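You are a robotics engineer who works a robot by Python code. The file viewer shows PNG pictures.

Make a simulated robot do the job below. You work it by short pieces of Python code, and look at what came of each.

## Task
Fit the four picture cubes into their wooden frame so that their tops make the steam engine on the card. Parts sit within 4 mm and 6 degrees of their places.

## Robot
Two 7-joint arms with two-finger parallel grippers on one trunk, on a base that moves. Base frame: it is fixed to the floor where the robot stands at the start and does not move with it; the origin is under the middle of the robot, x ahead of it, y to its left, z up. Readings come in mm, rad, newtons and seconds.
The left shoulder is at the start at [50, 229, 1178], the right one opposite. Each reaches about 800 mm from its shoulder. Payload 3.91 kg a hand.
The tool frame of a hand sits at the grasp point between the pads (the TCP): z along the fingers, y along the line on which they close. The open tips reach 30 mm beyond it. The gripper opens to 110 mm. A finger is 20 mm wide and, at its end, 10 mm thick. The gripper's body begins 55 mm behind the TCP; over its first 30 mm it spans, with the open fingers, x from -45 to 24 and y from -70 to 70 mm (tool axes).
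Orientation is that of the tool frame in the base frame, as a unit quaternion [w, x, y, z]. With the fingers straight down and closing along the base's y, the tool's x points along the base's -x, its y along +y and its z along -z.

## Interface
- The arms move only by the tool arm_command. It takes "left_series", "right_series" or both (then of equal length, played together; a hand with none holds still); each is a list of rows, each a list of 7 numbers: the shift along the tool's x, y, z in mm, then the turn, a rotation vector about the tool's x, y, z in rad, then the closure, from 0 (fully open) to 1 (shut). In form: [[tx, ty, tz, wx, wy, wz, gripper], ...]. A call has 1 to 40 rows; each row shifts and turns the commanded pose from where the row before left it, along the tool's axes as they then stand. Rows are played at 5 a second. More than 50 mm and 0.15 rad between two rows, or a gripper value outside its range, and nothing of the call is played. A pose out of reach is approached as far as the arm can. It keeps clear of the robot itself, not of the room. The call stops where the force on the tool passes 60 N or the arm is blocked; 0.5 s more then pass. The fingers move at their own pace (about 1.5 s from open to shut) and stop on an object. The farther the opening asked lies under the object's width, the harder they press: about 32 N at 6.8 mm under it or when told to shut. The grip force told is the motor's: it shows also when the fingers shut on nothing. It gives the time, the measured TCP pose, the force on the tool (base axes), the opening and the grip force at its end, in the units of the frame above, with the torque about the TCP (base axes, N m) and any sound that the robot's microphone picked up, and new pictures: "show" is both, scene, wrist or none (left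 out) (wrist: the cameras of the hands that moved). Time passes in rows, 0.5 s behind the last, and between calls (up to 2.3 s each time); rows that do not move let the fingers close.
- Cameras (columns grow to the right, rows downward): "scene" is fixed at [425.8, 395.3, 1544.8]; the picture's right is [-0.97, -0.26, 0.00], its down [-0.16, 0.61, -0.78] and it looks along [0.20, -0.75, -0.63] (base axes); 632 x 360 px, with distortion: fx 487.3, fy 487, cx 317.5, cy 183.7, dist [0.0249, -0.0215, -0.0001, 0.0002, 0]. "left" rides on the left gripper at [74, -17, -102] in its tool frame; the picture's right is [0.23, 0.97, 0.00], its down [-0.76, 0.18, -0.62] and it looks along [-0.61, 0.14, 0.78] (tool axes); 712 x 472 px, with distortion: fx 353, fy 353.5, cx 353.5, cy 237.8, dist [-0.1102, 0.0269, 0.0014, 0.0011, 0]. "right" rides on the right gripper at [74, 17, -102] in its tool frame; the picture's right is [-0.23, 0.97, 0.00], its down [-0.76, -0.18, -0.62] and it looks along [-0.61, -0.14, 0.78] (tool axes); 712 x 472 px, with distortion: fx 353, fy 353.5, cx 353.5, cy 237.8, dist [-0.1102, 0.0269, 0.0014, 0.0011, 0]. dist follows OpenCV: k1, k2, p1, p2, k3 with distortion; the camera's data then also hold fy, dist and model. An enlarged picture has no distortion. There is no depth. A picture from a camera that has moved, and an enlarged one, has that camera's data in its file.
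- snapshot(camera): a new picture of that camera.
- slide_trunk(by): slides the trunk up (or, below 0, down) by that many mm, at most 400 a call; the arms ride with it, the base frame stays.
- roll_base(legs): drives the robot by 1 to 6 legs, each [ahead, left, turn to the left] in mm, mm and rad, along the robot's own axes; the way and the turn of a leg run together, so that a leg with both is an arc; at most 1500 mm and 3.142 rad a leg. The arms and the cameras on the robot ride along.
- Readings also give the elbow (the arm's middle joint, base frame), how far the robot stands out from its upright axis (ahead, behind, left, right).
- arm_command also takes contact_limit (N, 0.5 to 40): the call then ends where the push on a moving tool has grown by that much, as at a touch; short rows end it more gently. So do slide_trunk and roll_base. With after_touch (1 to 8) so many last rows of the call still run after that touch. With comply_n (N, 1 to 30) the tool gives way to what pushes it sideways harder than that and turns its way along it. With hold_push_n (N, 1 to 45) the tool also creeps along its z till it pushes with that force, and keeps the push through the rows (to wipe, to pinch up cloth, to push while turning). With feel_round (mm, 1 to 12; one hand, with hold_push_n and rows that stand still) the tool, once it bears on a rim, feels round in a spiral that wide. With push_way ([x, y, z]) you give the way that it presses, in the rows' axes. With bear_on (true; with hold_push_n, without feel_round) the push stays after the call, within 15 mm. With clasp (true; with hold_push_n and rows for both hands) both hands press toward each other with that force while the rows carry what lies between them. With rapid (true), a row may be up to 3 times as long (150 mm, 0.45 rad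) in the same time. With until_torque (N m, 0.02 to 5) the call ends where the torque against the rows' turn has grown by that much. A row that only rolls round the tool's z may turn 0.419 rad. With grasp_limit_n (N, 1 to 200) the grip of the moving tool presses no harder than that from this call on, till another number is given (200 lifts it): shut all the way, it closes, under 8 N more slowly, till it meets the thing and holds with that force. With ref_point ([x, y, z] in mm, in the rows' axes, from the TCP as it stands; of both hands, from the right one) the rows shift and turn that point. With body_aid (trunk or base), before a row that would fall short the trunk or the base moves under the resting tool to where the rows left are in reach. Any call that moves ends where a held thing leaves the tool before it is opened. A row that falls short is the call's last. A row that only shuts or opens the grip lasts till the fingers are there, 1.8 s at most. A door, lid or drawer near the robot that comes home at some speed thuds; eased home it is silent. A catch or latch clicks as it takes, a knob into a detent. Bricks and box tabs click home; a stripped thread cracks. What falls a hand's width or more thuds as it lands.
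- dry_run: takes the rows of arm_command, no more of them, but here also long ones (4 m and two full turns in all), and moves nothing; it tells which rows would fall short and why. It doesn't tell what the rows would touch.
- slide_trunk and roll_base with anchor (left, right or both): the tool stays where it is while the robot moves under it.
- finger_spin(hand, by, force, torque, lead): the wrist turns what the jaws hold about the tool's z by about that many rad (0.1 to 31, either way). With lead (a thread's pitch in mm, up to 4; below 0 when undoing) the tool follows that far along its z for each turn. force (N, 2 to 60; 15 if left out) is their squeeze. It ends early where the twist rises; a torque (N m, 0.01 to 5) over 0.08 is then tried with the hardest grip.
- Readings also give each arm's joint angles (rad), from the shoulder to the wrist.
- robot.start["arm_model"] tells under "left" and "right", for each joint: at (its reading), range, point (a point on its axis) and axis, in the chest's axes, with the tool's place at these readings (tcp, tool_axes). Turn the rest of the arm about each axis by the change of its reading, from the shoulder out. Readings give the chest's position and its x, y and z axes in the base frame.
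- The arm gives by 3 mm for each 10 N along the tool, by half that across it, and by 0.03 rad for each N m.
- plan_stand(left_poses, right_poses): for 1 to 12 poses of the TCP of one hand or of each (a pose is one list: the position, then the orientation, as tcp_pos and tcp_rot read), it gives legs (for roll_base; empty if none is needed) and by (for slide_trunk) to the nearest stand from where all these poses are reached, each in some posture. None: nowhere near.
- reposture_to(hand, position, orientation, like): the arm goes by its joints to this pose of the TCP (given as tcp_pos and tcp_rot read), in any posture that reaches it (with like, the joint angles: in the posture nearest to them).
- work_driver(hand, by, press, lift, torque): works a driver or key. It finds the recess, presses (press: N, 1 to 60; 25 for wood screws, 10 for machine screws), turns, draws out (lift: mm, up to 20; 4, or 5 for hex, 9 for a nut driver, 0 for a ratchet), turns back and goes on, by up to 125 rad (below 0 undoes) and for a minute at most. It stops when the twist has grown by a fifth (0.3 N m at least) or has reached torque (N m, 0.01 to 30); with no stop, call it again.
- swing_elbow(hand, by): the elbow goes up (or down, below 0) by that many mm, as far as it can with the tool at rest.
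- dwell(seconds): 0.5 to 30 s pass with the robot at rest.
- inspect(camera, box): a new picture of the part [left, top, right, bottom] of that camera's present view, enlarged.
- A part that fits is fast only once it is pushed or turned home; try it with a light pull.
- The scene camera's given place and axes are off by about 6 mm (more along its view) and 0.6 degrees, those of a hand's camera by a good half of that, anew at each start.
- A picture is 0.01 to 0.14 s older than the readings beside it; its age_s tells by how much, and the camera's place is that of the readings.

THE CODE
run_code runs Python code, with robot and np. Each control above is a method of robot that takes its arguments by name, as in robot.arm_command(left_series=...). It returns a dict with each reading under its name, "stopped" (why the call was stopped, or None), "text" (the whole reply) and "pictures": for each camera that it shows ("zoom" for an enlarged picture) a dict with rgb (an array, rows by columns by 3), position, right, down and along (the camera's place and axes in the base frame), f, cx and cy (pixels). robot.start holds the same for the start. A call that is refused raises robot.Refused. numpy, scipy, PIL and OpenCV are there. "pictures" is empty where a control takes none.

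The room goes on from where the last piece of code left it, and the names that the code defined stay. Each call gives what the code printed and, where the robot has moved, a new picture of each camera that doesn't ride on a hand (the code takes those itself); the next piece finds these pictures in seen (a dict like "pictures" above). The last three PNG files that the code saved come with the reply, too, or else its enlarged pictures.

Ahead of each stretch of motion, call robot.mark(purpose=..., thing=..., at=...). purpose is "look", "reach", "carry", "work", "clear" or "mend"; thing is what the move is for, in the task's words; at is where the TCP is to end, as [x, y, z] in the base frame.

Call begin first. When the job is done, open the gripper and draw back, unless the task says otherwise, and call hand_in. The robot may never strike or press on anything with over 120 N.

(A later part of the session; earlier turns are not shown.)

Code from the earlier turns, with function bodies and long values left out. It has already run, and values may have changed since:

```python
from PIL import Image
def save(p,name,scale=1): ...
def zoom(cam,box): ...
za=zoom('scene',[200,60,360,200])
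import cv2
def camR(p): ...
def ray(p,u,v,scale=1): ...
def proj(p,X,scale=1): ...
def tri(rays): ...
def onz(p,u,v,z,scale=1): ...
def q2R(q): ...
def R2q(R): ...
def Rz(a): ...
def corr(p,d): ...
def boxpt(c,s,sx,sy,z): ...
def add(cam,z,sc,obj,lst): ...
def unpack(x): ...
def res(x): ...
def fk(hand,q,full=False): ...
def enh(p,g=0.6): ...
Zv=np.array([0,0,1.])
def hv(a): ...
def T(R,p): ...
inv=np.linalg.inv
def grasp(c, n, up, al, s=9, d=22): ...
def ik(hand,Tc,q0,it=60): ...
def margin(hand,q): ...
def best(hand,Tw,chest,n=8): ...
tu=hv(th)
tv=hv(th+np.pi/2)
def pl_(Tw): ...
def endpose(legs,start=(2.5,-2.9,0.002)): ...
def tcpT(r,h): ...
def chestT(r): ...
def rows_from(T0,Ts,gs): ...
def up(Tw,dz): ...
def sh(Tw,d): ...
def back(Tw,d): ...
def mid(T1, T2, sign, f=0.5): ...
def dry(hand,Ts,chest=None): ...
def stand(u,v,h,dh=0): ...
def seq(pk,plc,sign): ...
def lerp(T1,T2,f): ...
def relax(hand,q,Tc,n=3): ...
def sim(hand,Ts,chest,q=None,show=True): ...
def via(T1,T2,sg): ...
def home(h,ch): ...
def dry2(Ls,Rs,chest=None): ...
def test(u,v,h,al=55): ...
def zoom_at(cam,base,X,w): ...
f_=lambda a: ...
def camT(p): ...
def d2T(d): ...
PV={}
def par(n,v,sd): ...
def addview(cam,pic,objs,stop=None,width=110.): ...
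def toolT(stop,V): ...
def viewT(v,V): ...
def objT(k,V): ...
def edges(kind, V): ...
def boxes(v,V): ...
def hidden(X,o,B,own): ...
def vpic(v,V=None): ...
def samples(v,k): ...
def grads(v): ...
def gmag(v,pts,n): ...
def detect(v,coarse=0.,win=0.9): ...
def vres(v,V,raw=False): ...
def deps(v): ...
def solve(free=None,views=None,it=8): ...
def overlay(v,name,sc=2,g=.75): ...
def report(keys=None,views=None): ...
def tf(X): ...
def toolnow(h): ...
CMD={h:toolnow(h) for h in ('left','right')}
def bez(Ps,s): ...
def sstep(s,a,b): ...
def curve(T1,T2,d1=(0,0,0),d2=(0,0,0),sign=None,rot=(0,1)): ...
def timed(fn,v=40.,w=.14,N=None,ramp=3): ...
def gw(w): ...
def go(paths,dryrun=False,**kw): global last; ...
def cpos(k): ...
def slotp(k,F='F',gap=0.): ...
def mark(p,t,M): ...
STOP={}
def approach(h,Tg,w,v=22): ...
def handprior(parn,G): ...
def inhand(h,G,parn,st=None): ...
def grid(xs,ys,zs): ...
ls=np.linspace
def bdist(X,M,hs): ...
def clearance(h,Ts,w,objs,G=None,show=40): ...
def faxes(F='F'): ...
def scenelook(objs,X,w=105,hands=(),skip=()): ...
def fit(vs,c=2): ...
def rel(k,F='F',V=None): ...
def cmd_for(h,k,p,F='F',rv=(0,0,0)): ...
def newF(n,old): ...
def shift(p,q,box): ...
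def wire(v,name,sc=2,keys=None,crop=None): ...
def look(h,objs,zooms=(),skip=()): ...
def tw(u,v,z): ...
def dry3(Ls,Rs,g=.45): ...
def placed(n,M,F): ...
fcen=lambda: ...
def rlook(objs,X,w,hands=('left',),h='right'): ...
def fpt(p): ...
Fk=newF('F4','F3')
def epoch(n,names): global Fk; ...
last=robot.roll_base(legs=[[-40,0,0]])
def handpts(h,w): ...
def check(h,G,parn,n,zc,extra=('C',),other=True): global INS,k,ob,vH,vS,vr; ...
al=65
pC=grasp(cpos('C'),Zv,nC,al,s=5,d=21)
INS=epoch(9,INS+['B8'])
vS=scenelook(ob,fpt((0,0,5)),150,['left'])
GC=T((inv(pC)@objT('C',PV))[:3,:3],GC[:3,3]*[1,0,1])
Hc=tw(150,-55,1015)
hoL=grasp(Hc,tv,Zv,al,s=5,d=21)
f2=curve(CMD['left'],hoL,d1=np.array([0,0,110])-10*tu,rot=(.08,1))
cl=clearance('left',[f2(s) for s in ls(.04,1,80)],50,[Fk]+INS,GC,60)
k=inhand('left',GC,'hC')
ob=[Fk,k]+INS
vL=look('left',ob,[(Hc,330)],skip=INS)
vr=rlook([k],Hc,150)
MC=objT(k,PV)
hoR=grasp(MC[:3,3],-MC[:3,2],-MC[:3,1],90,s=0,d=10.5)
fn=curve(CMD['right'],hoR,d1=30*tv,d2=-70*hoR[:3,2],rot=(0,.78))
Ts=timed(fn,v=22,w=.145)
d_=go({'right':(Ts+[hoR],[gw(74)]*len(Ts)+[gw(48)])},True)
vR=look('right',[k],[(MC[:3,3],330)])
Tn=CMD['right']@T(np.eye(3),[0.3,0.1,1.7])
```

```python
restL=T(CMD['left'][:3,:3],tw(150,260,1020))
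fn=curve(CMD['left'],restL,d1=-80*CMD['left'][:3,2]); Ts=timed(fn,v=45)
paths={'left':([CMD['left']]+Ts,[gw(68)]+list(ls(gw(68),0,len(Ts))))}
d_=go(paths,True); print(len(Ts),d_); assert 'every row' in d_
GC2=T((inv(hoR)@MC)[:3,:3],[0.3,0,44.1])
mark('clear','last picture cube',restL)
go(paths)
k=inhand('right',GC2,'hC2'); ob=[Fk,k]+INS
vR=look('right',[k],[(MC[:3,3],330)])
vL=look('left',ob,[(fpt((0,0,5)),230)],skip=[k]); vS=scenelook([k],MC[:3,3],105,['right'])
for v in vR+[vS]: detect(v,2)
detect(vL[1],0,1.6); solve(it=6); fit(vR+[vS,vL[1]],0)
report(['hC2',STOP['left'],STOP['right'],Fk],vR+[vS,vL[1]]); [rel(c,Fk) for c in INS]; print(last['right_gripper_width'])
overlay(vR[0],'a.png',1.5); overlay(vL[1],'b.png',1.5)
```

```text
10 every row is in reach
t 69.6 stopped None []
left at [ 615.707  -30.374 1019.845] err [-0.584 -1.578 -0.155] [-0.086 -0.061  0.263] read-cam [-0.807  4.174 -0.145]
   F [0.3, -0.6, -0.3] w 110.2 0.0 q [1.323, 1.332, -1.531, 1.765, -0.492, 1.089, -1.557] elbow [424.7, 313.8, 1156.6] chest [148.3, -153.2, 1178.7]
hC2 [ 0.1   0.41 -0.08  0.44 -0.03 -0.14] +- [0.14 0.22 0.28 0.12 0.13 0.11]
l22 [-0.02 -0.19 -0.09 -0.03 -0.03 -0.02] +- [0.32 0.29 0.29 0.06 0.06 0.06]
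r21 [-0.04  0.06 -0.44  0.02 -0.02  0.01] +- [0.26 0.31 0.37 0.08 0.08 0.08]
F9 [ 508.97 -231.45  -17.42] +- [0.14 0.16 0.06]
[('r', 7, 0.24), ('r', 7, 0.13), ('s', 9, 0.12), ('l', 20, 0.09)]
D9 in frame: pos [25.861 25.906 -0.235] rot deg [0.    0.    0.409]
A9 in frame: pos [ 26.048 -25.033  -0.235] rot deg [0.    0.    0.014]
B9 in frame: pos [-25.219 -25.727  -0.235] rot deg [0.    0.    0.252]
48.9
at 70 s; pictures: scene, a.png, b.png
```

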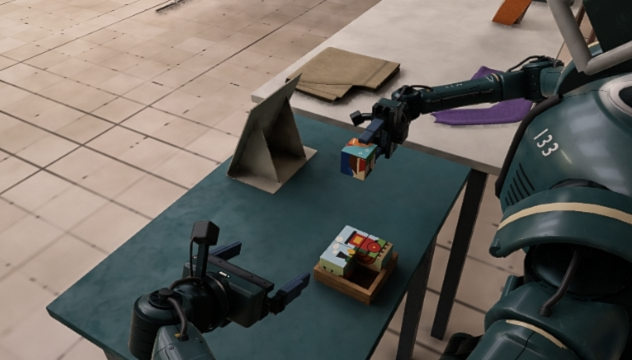

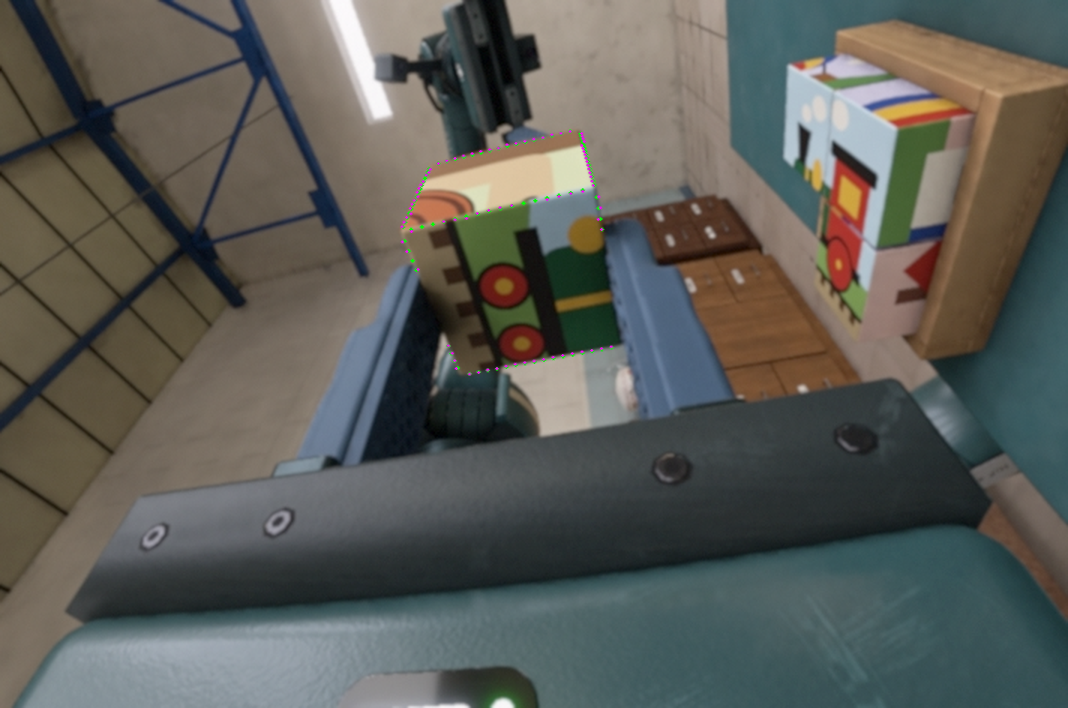

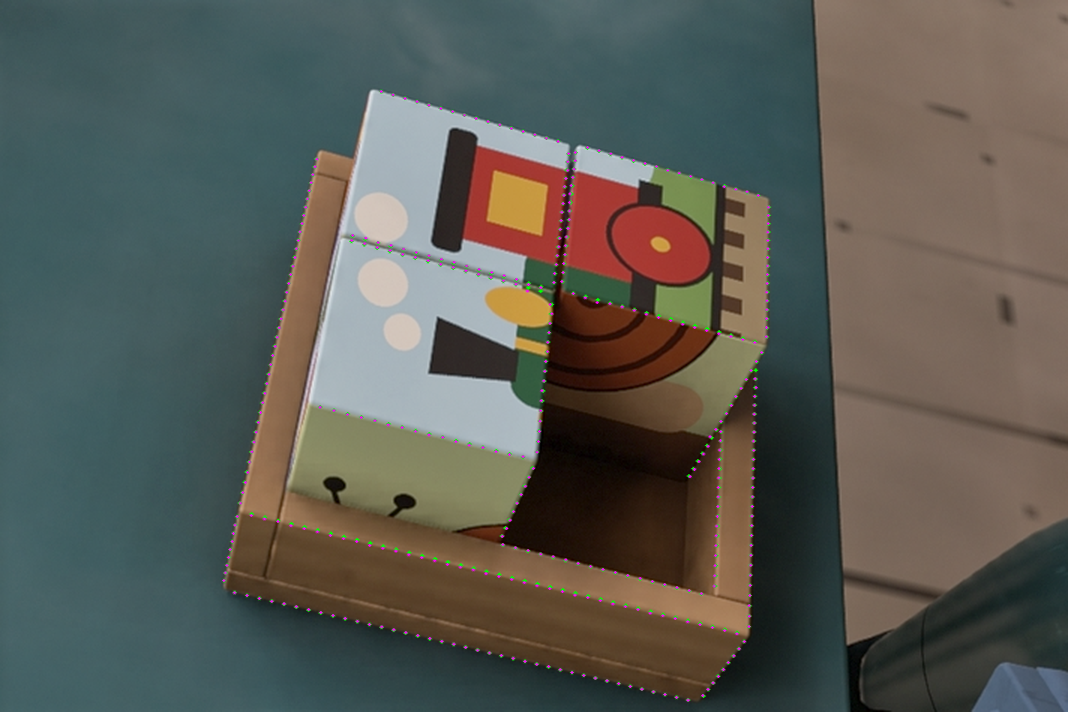

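```python
fu,fv=faxes(Fk)
RC=np.array([fu,-fv,-Zv]).T; Gc=GC2@d2T(PV['hC2'])
plC=T(RC,fpt((-25,25,12.5)))@inv(Gc); preplC=T(RC,fpt((-30.5,30.5,32)))@inv(Gc)
fn=curve(CMD['right'],preplC,d1=40*tv-25*tu+10*Zv,d2=np.array([0,0,100])+14*(fv-fu),rot=(0,.88)); Ts=timed(fn,v=22,w=.14)
cl=clearance('right',[fn(s) for s in ls(0,1,100)],50,[Fk]+INS,Gc)
d_=go({'right':(Ts+[plC],1.)},True); print(len(Ts),d_,cl); assert 'every row' in d_ and min(cl.values())>5
mark('carry','last picture cube',plC)
go({'right':(Ts,1.)})
k=inhand('right',GC2,'hC3'); ob=[Fk,k]+INS
vR=look('right',ob,[(fpt((-20,20,25)),330)]); vS=scenelook(ob,fpt((-10,10,15)),160,['right']); vr=rlook(ob,fpt((-10,10,15)),230,('right',),'left')
for v in vR: detect(v,0,2.)
for v in (vS,vr): v['skip']=INS+[Fk]; detect(v,2.5); v['skip']=[]
solve(it=6); fit(vR+[vS,vr],0)
report(['hC2','hC3',STOP['right'],Fk],vR+[vS,vr]); rel(k,Fk); [rel(c,Fk) for c in INS]
overlay(vR[1],'a.png',1.5); overlay(vr,'b.png',1.5); overlay(vS,'c.png',1.5)
```

```text
21 every row is in reach {'finger-D9': 21.3, 'finger-A9': 29.9, 'finger-B9': 30.3, 'held-F9': 10.2, 'held-D9': 6.3, 'held-A9': 8.7, 'held-B9': 6.2}
t 74.1 stopped None []
right at [ 488.366 -193.8    928.246] err [-0.643 -1.045 -1.352] [ 0.145  0.076 -0.086] read-cam [-1.666  0.2    1.354]
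   F [-0.7, -0.4, -1.0] w 48.9 31.9 q [1.557, 0.108, -1.745, 1.815, -1.625, 1.407, 0.18] elbow [428.6, -482.4, 1170.2] chest [149.6, -153.4, 1177.8]
hC2 [-0.    0.52 -0.22  0.46 -0.02 -0.14] +- [0.13 0.2  0.27 0.12 0.13 0.11]
hC3 [ 0.29  0.26 -0.72 -0.15 -0.4   0.07] +- [0.13 0.2  0.24 0.11 0.1  0.1 ]
r23 [-0.64 -0.57 -0.91  0.01  0.03 -0.11] +- [0.23 0.18 0.24 0.06 0.06 0.05]
F9 [ 509.02 -231.45  -17.46] +- [0.13 0.15 0.05]
[('r', 21, 0.16), ('r', 19, 0.07), ('s', 27, 0.12), ('l', 23, 0.17)]
hC3@23 in frame: pos [-31.339  28.898  32.23 ] rot deg [-0.442  0.492 -0.144]
D9 in frame: pos [25.814 25.844 -0.246] rot deg [0.    0.    0.309]
A9 in frame: pos [ 26.043 -25.094  -0.246] rot deg [0.   0.   0.01]
B9 in frame: pos [-25.221 -25.73   -0.246] rot deg [0.    0.    0.319]
at 74 s; pictures: scene, a.png, b.png, c.png
```

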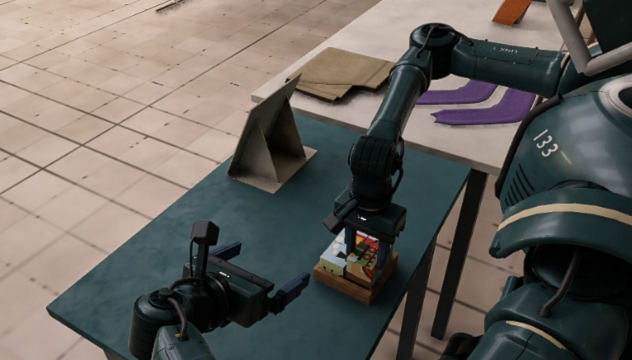

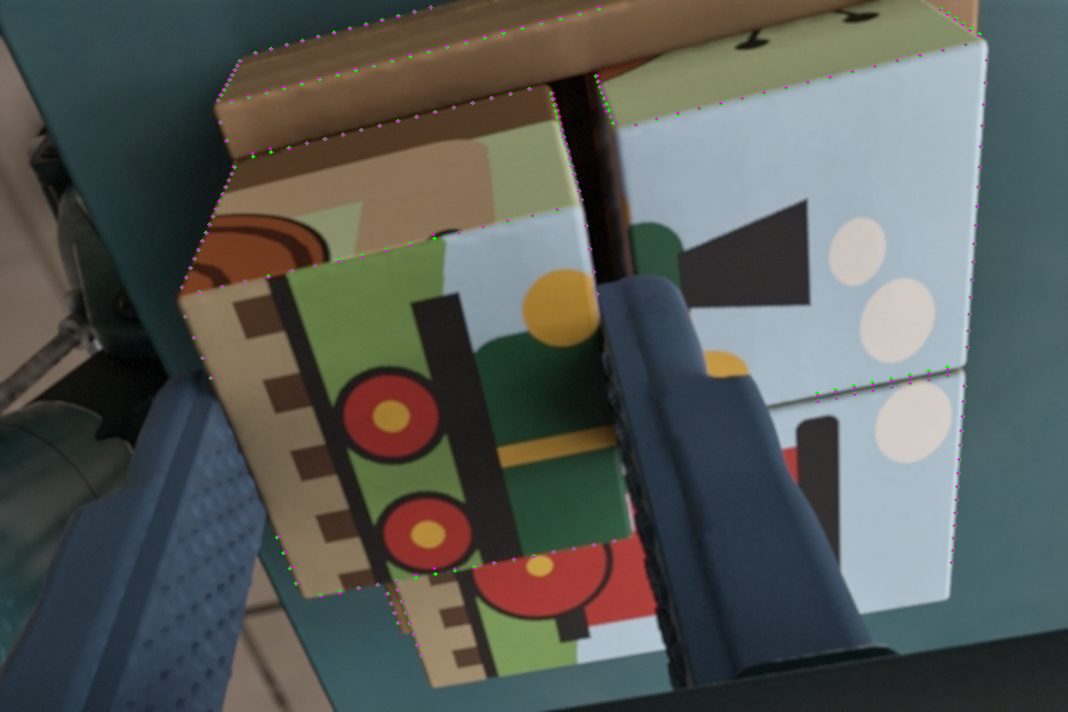

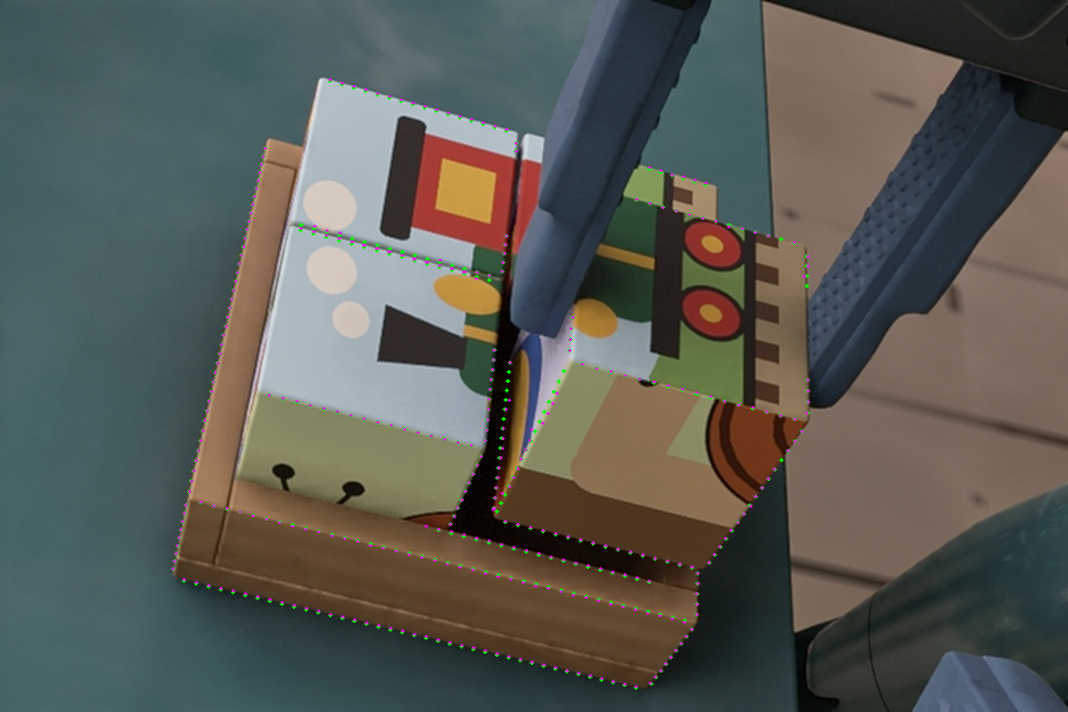

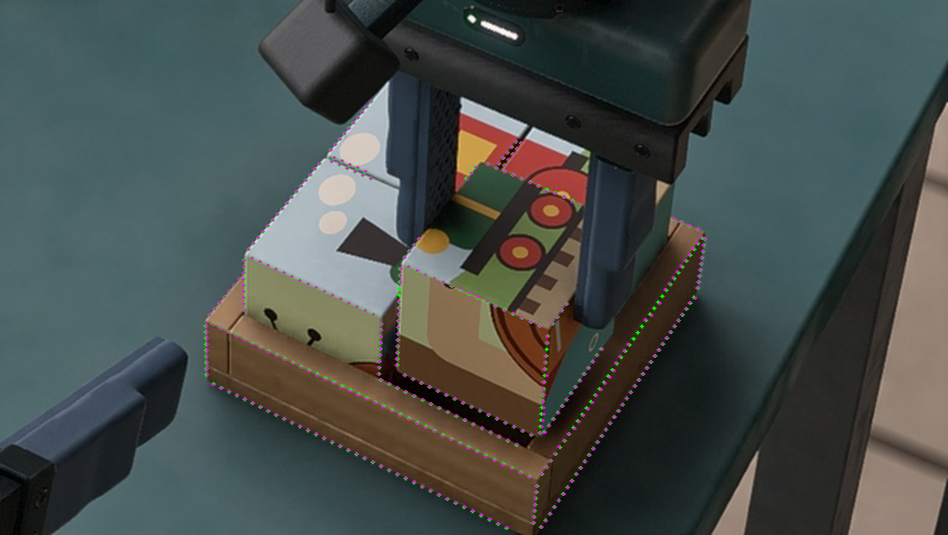

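```python
Ts=[cmd_for('right',k,p,Fk,rv=(-.1,.1,.1)) for p in [(-29.6,27.8,30.6),(-27,26.2,28.2),(-25.3,25.1,26.2),(-24.7,24.7,25)]]
go({'right':(Ts,1.)},contact_limit=4)
def check2(n):
    global INS,k,ob,vH,vS,vr
    INS=epoch(n,INS); k=inhand('right',GC2,'hC3'); ob=[Fk,k]+INS
    vH=look('right',ob,[(fpt((-20,20,20)),330)]); vS=scenelook(ob,fpt((-10,10,10)),150,['right']); vr=rlook(ob,fpt((-10,10,10)),220,('right',),'left')
    vs=vH+[vS,vr]
    for v in vs: detect(v,0,1.8)
    solve(it=6); fit(vs,0)
    report(['hC3',STOP['right'],Fk],vs); rel(k,Fk); [rel(c,Fk) for c in INS]
    overlay(vH[1],'a.png',1.5); overlay(vr,'b.png',1.5); overlay(vS,'c.png',1.5)
check2(10)
```

```text
t 75.2 stopped None []
right at [ 494.22  -199.029  922.182] err [ 0.508 -0.122 -0.201] [ 0.224  0.056 -0.267] read-cam [-2.62  -1.271  0.218]
   F [-0.1, -0.4, -0.8] w 48.9 31.6 q [1.546, 0.124, -1.758, 1.813, -1.646, 1.393, 0.164] elbow [432.8, -488.2, 1165.6] chest [149.5, -153.4, 1177.8]
hC3 [ 0.23  0.47 -0.54 -0.05 -0.36 -0.03] +- [0.12 0.19 0.22 0.08 0.08 0.08]
r24 [-1.79 -1.06  0.17  0.01 -0.03  0.01] +- [0.21 0.17 0.22 0.06 0.06 0.05]
F10 [ 509.03 -231.45  -17.47] +- [0.13 0.15 0.06]
[('r', 21, 0.1), ('r', 20, 0.07), ('s', 28, 0.11), ('l', 22, 0.07)]
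hC3@24 in frame: pos [-24.453  24.571  24.912] rot deg [ 0.018  0.059 -0.092]
D10 in frame: pos [25.864 25.856 -0.255] rot deg [0.    0.    0.037]
A10 in frame: pos [ 26.061 -25.2    -0.255] rot deg [0.   0.   0.23]
B10 in frame: pos [-25.047 -25.96   -0.255] rot deg [0.    0.    0.112]
at 75 s; pictures: scene, a.png, b.png, c.png
```

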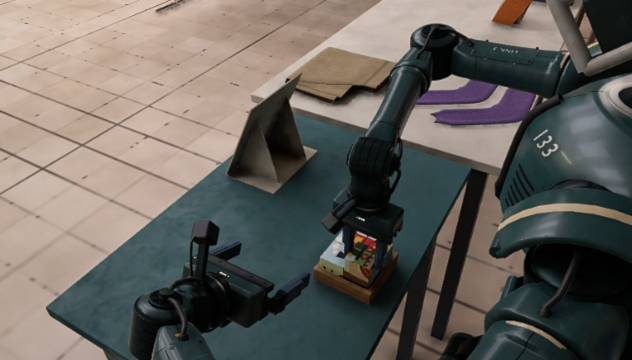

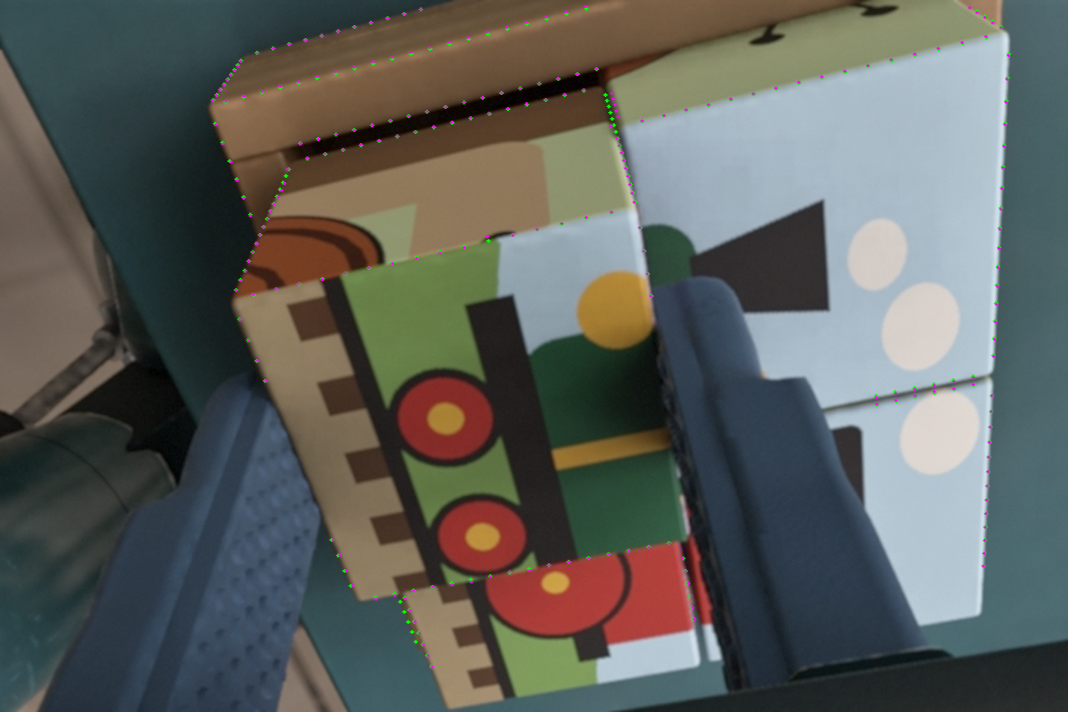

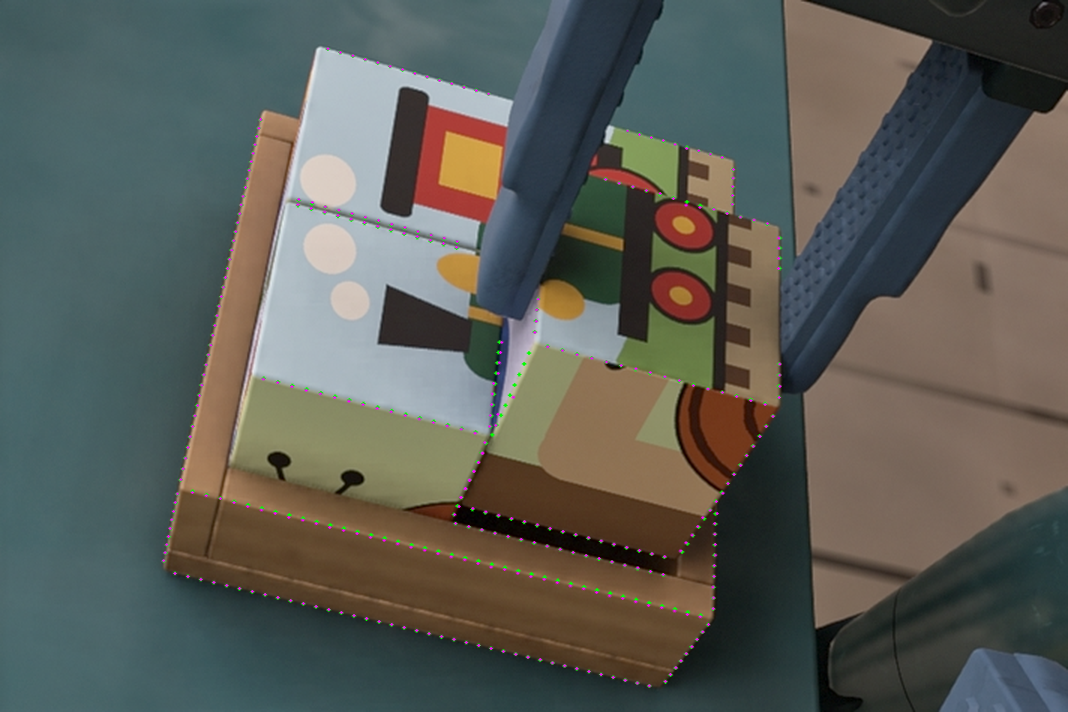

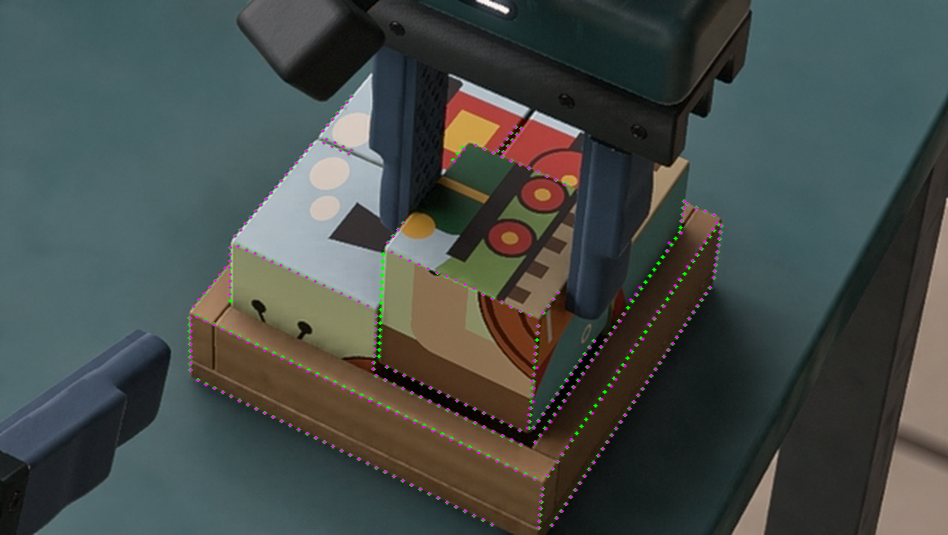

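```python
Ts=[cmd_for('right',k,p,Fk,rv=(0,0,.05)) for p in [(-24.6,24.7,23.3),(-24.7,24.8,21),(-24.8,24.85,17.8),(-24.9,24.9,14.6),(-24.9,24.9,12.8)]]
go({'right':(Ts,1.)},contact_limit=4)
check2(11)
```

```text
t 76.6 stopped None []
right at [ 493.963 -199.089  910.647] err [ 0.622 -0.658  0.378] [0.257 0.204 0.131] read-cam [-2.563 -1.911 -1.047]
   F [-1.1, -0.4, -0.5] w 48.9 32.1 q [1.527, 0.12, -1.777, 1.803, -1.669, 1.375, 0.155] elbow [429.4, -488.4, 1158.1] chest [149.5, -153.3, 1177.8]
hC3 [ 0.19  0.64 -0.38 -0.05 -0.35 -0.12] +- [0.12 0.18 0.21 0.07 0.07 0.07]
r25 [-1.31 -0.68  0.54 -0.03  0.01  0.02] +- [0.2  0.16 0.2  0.06 0.07 0.05]
F11 [ 509.08 -231.3   -17.46] +- [0.13 0.15 0.06]
[('r', 22, 0.12), ('r', 19, 0.07), ('s', 23, 0.13), ('l', 21, 0.08)]
hC3@25 in frame: pos [-24.379  24.612  12.823] rot deg [0.033 0.112 0.514]
D11 in frame: pos [25.93  25.828 -0.267] rot deg [0.    0.    0.005]
A11 in frame: pos [ 26.083 -25.205  -0.267] rot deg [0.    0.    0.183]
B11 in frame: pos [-25.057 -26.011  -0.267] rot deg [0.    0.    0.203]
at 77 s; pictures: scene, a.png, b.png, c.png
```

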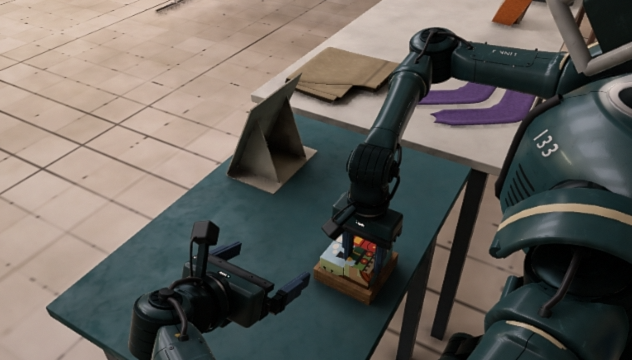

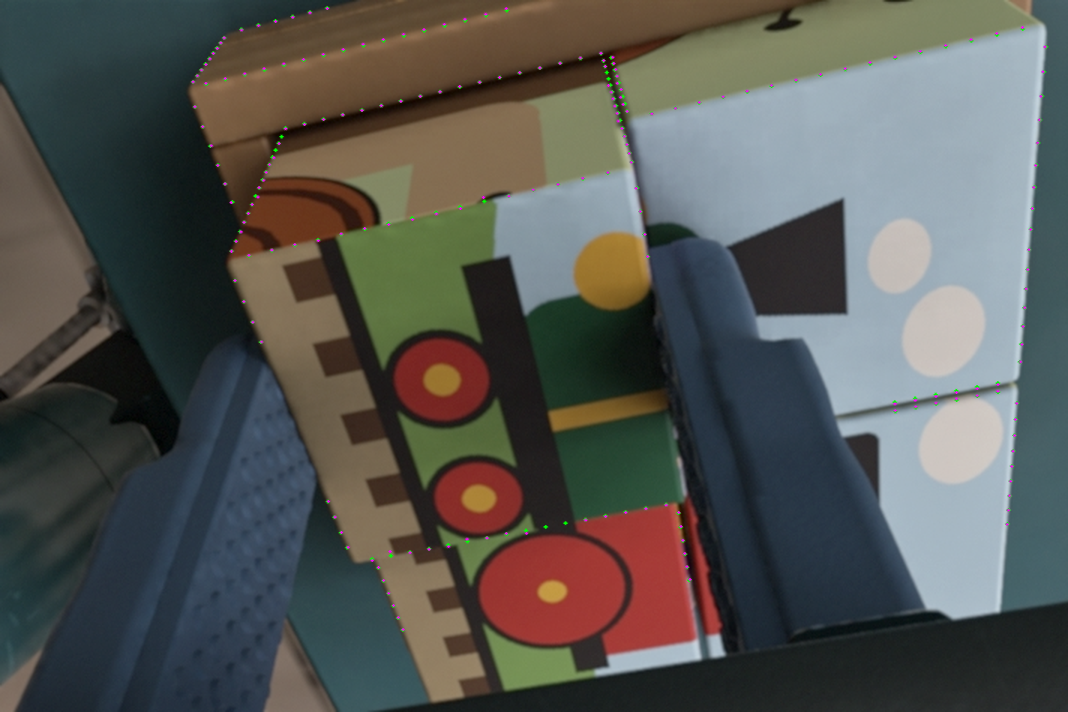

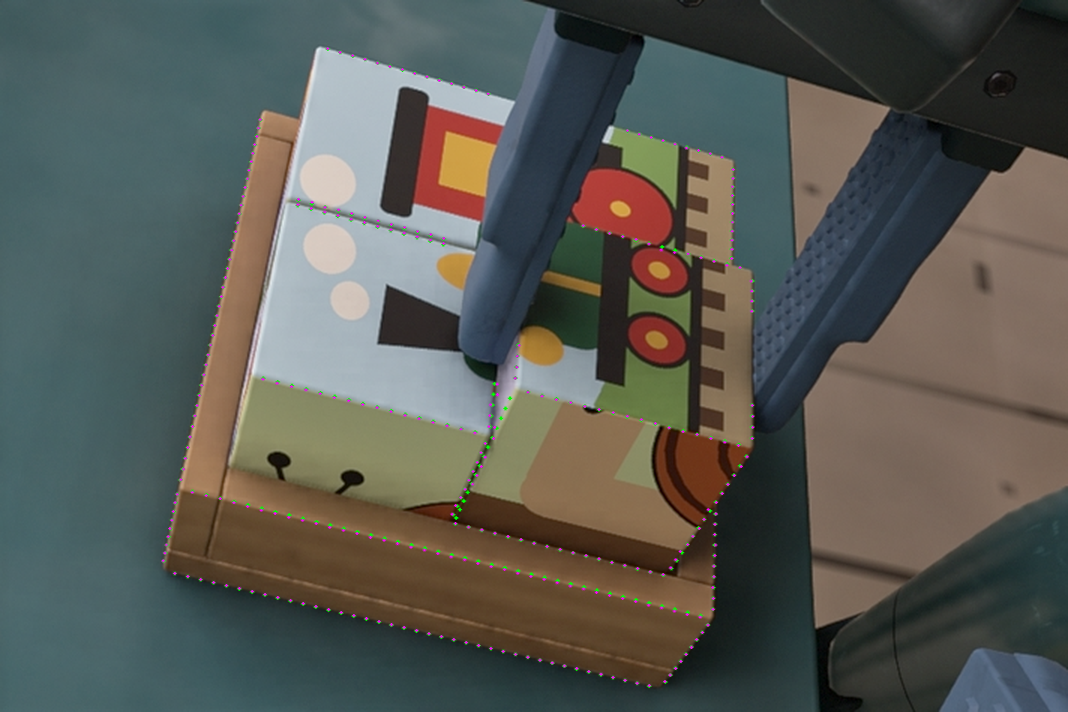

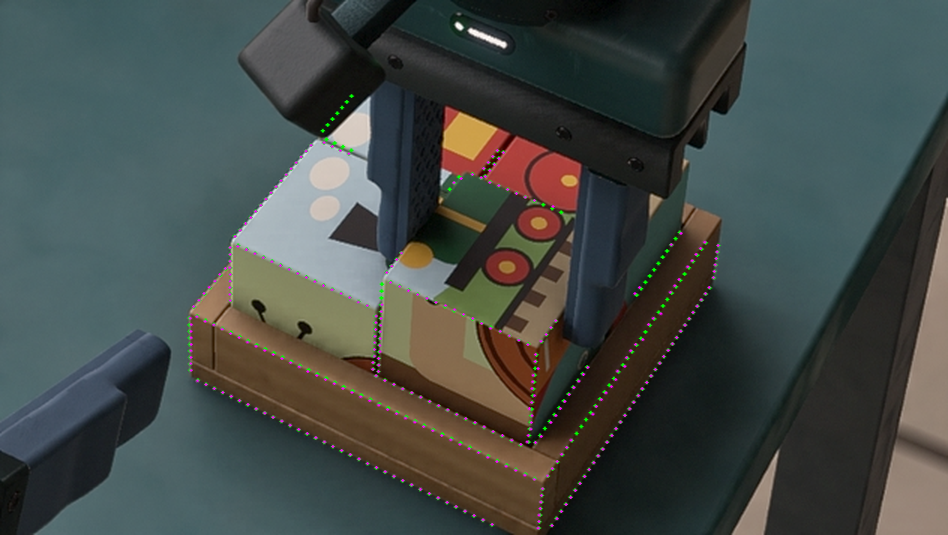

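```python
kC=k
mark('clear','last picture cube',CMD['right'])
go({'right':([CMD['right']],[gw(58)])})
print(last['text'][-400:])
placed('C11',objT(kC,PV),Fk); INS=epoch(12,INS+['C11']); ob=[Fk]+INS
vH=look('right',ob,[(fpt((-5,5,15)),360)]); vS=scenelook(ob,fpt((-10,10,10)),150,['right']); vr=rlook(ob,fpt((-10,10,10)),220,('right',),'left')
vs=vH+[vS,vr]
for v in vs: detect(v,0,1.8)
solve(it=6); fit(vs,0); report([Fk],vs); [rel(c,Fk) for c in INS]
overlay(vH[1],'a.png',1.5); overlay(vr,'b.png',1.5); overlay(vS,'c.png',1.5)
```

```text
t 77.2 stopped None []
right at [ 494.07  -199.082  910.54 ] err [ 0.728 -0.651  0.271] [0.261 0.201 0.131] read-cam [-2.67  -1.818 -0.94 ]
   F [0.0, -0.2, 0.8] w 58.0 0.1 q [1.527, 0.12, -1.777, 1.803, -1.669, 1.375, 0.155] elbow [429.4, -488.4, 1158.1] chest [149.5, -153.3, 1177.8]
 [1.527, 0.12, -1.777, 1.803, -1.669, 1.375, 0.155]
right_elbow: [429.4, -488.4, 1158.1]
right joints allow a turn about the tool's z of: [2.793, -3.142]
trunk travel left (down, up): [-398.0, 105.0]
robot x, y, heading: [147.9, -153.3, -0.272]
stands out: [487.0, 295.0, 584.0, 303.0]
chest position: [149.5, -153.3, 1177.8]
chest axes: [[0.9637, -0.267, 0.0], [0.267, 0.9637, 0.0], [0.0, 0.0, 1.0]]
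F12 [ 509.11 -231.17  -17.49] +- [0.13 0.14 0.06]
[('r', 21, 0.14), ('r', 18, 0.08), ('s', 25, 0.14), ('l', 21, 0.11)]
D12 in frame: pos [26.085 25.703 -0.283] rot deg [ 0.     0.    -0.035]
A12 in frame: pos [ 26.222 -25.383  -0.283] rot deg [0.    0.    0.173]
B12 in frame: pos [-25.034 -26.339  -0.283] rot deg [0.    0.    0.318]
C12 in frame: pos [-24.235  24.702  -0.283] rot deg [0.    0.    0.127]
at 77 s; pictures: scene, a.png, b.png, c.png
```

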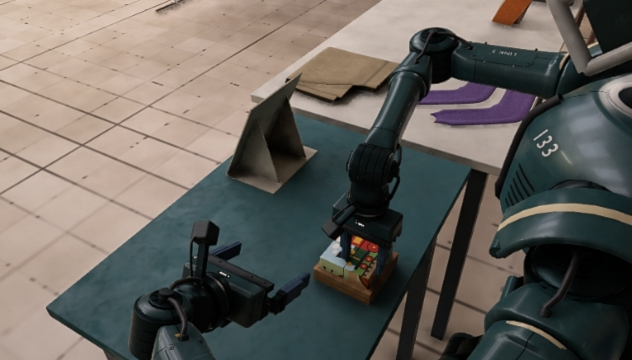

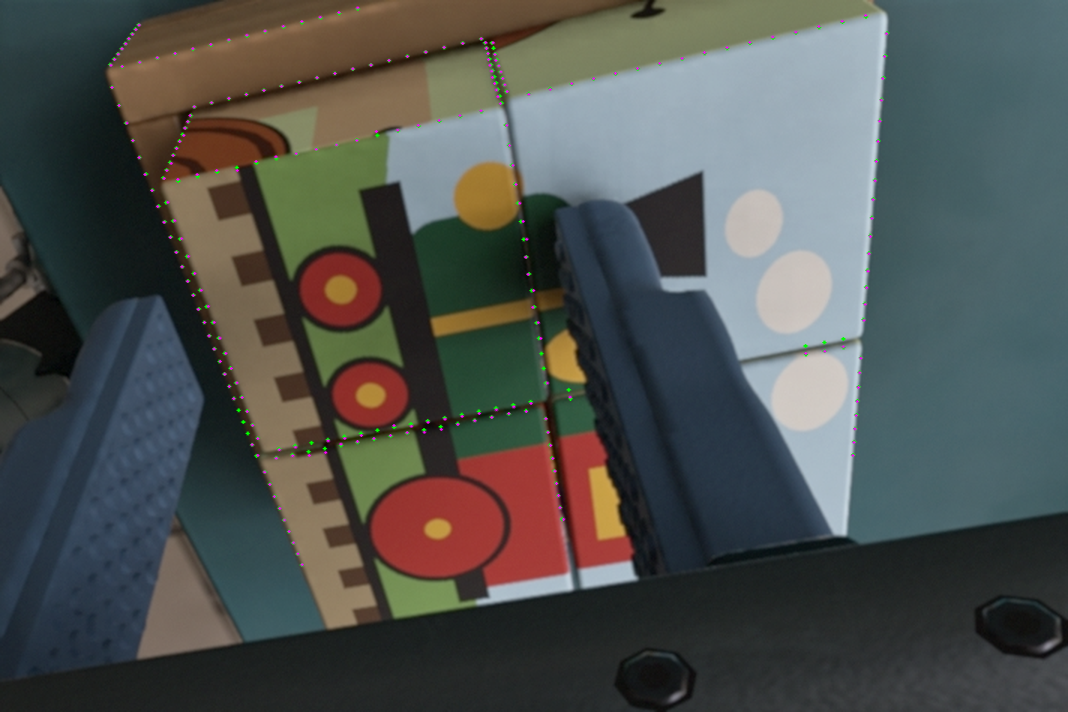

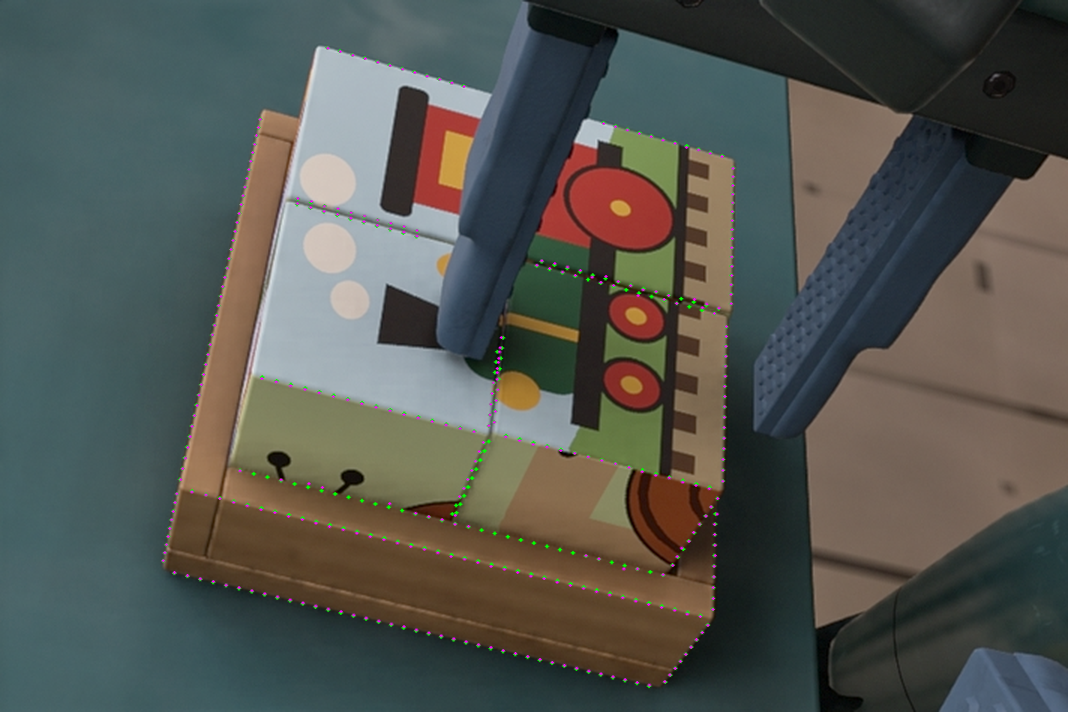

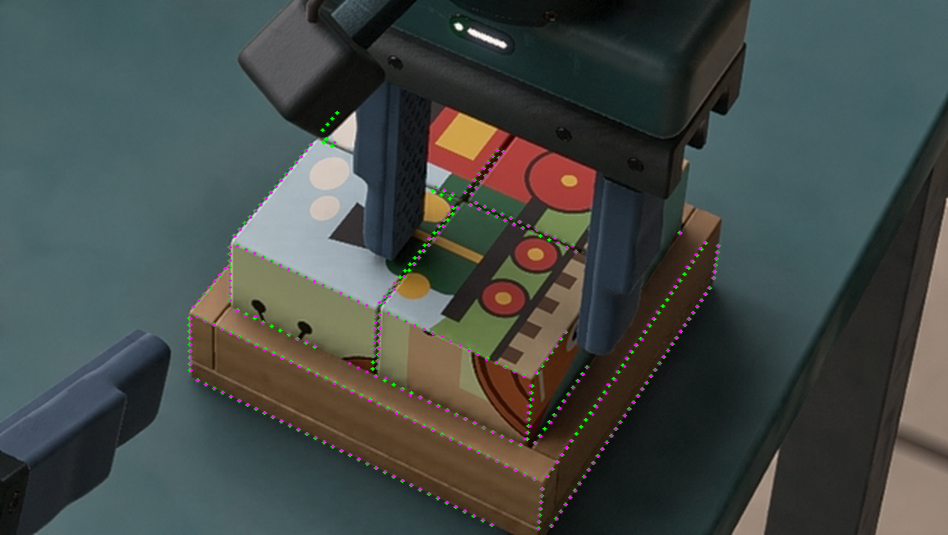

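```python
restR=sh(CMD['right'],150*Zv-190*tv)
fn=curve(CMD['right'],restR,d1=(0,0,110),d2=60*tv-10*Zv); Ts=timed(fn,v=40)
gs=[gw(58)]*2+list(ls(gw(58),0,len(Ts)-1)[1:])
d_=go({'right':(Ts,gs)},True); assert 'every row' in d_
mark('clear','last picture cube',restR)
go({'right':(Ts,gs)})
INS=epoch(13,INS); ob=[Fk]+INS
vS=scenelook(ob,fpt((0,0,10)),150,['right']); vr=rlook(ob,fpt((0,0,10)),220,('right',),'left')
fit([vS,vr],0); report(['F',Fk],[vS,vr]); [rel(c,Fk) for c in INS]
g=ls(70,-70,700); U,Vv=np.meshgrid(g,g,indexing='ij'); Fm=objT(Fk,PV)
X=np.stack([U.ravel(),Vv.ravel(),np.full(U.size,57.6)],1)@Fm[:3,:3].T+Fm[:3,3]
uv=proj(vpic(vr),X).reshape(700,700,2).astype(np.float32)
Image.fromarray(cv2.remap(enh(vr['pic'],.8)['rgb'],uv[...,0],uv[...,1],cv2.INTER_CUBIC)).save('a.png'); save(vS['pic'],'b.png',2)
zn=zoom('scene',[200,60,360,200]); print('card shift px',shift(za,zn,(170,100,330,350)))
```

```text
t 79.7 stopped None []
right at [ 441.144 -382.061 1060.009] err [-2.062 -0.364 -0.261] [ 0.073 -0.177  0.045] read-cam [ 1.156  0.461 -0.909]
   F [0.0, -0.1, -0.3] w 109.6 0.0 q [1.782, 0.787, -1.539, 2.199, -1.356, 1.627, -0.122] elbow [298.6, -648.4, 1227.3] chest [149.6, -153.3, 1178.2]
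F [ 506.73 -230.66  -17.96] +- [0.12 0.14 0.04]
F13 [ 509.   -231.2   -17.57] +- [0.14 0.15 0.09]
[('s', 26, 0.13), ('l', 23, 0.12)]
D13 in frame: pos [26.169 25.773 -0.289] rot deg [0.    0.    0.385]
A13 in frame: pos [ 26.249 -25.255  -0.289] rot deg [ 0.     0.    -0.075]
B13 in frame: pos [-24.927 -26.202  -0.289] rot deg [0.   0.   0.39]
C13 in frame: pos [-24.258  24.734  -0.289] rot deg [ 0.     0.    -0.185]
card shift px (0.9992969211906525, array([-0.046, -0.054], dtype=float32))
at 80 s; pictures: scene, a.png, b.png
```

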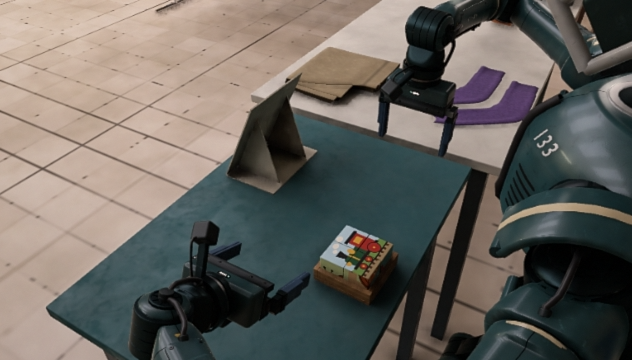

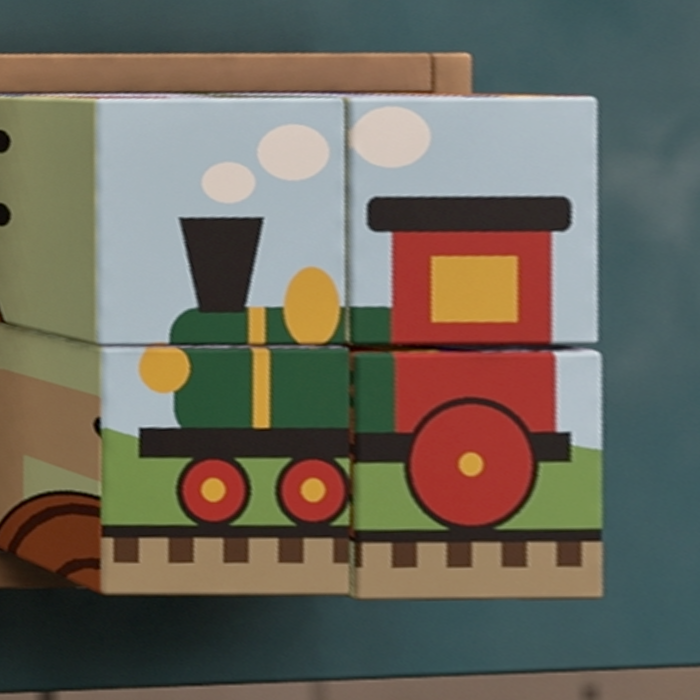

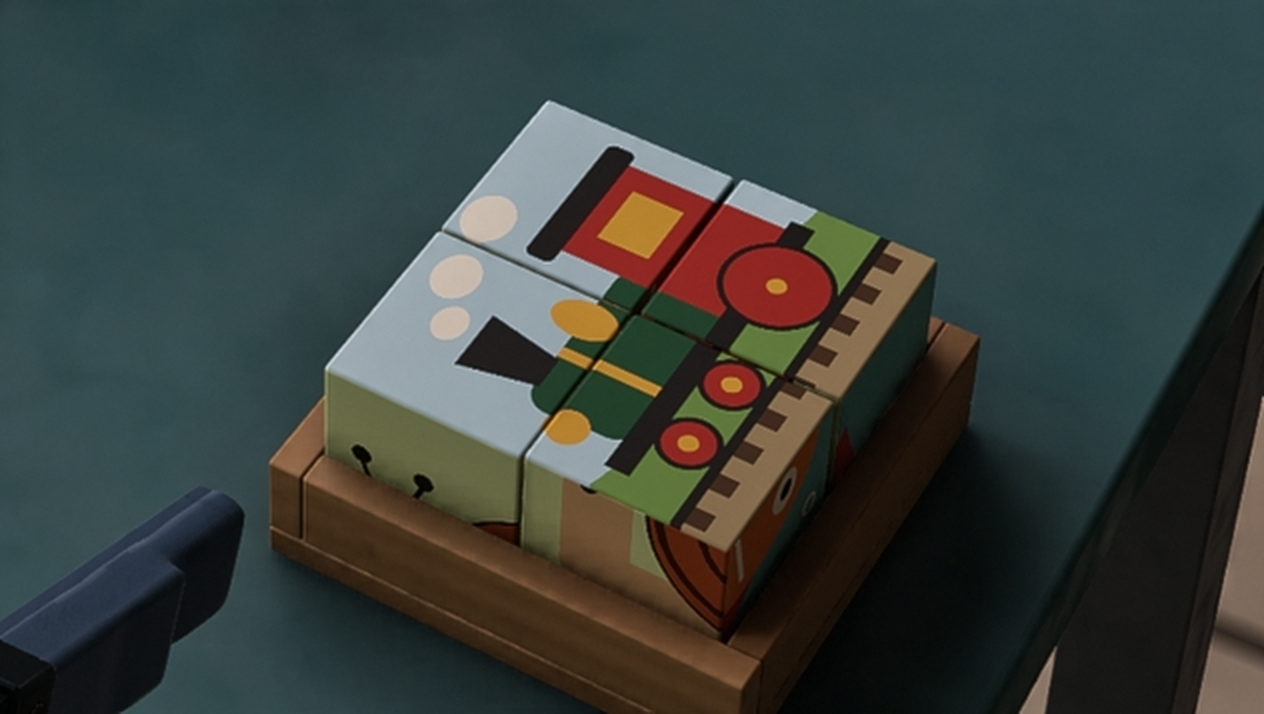

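Request:
hand_in()

```text
Handed in.
```

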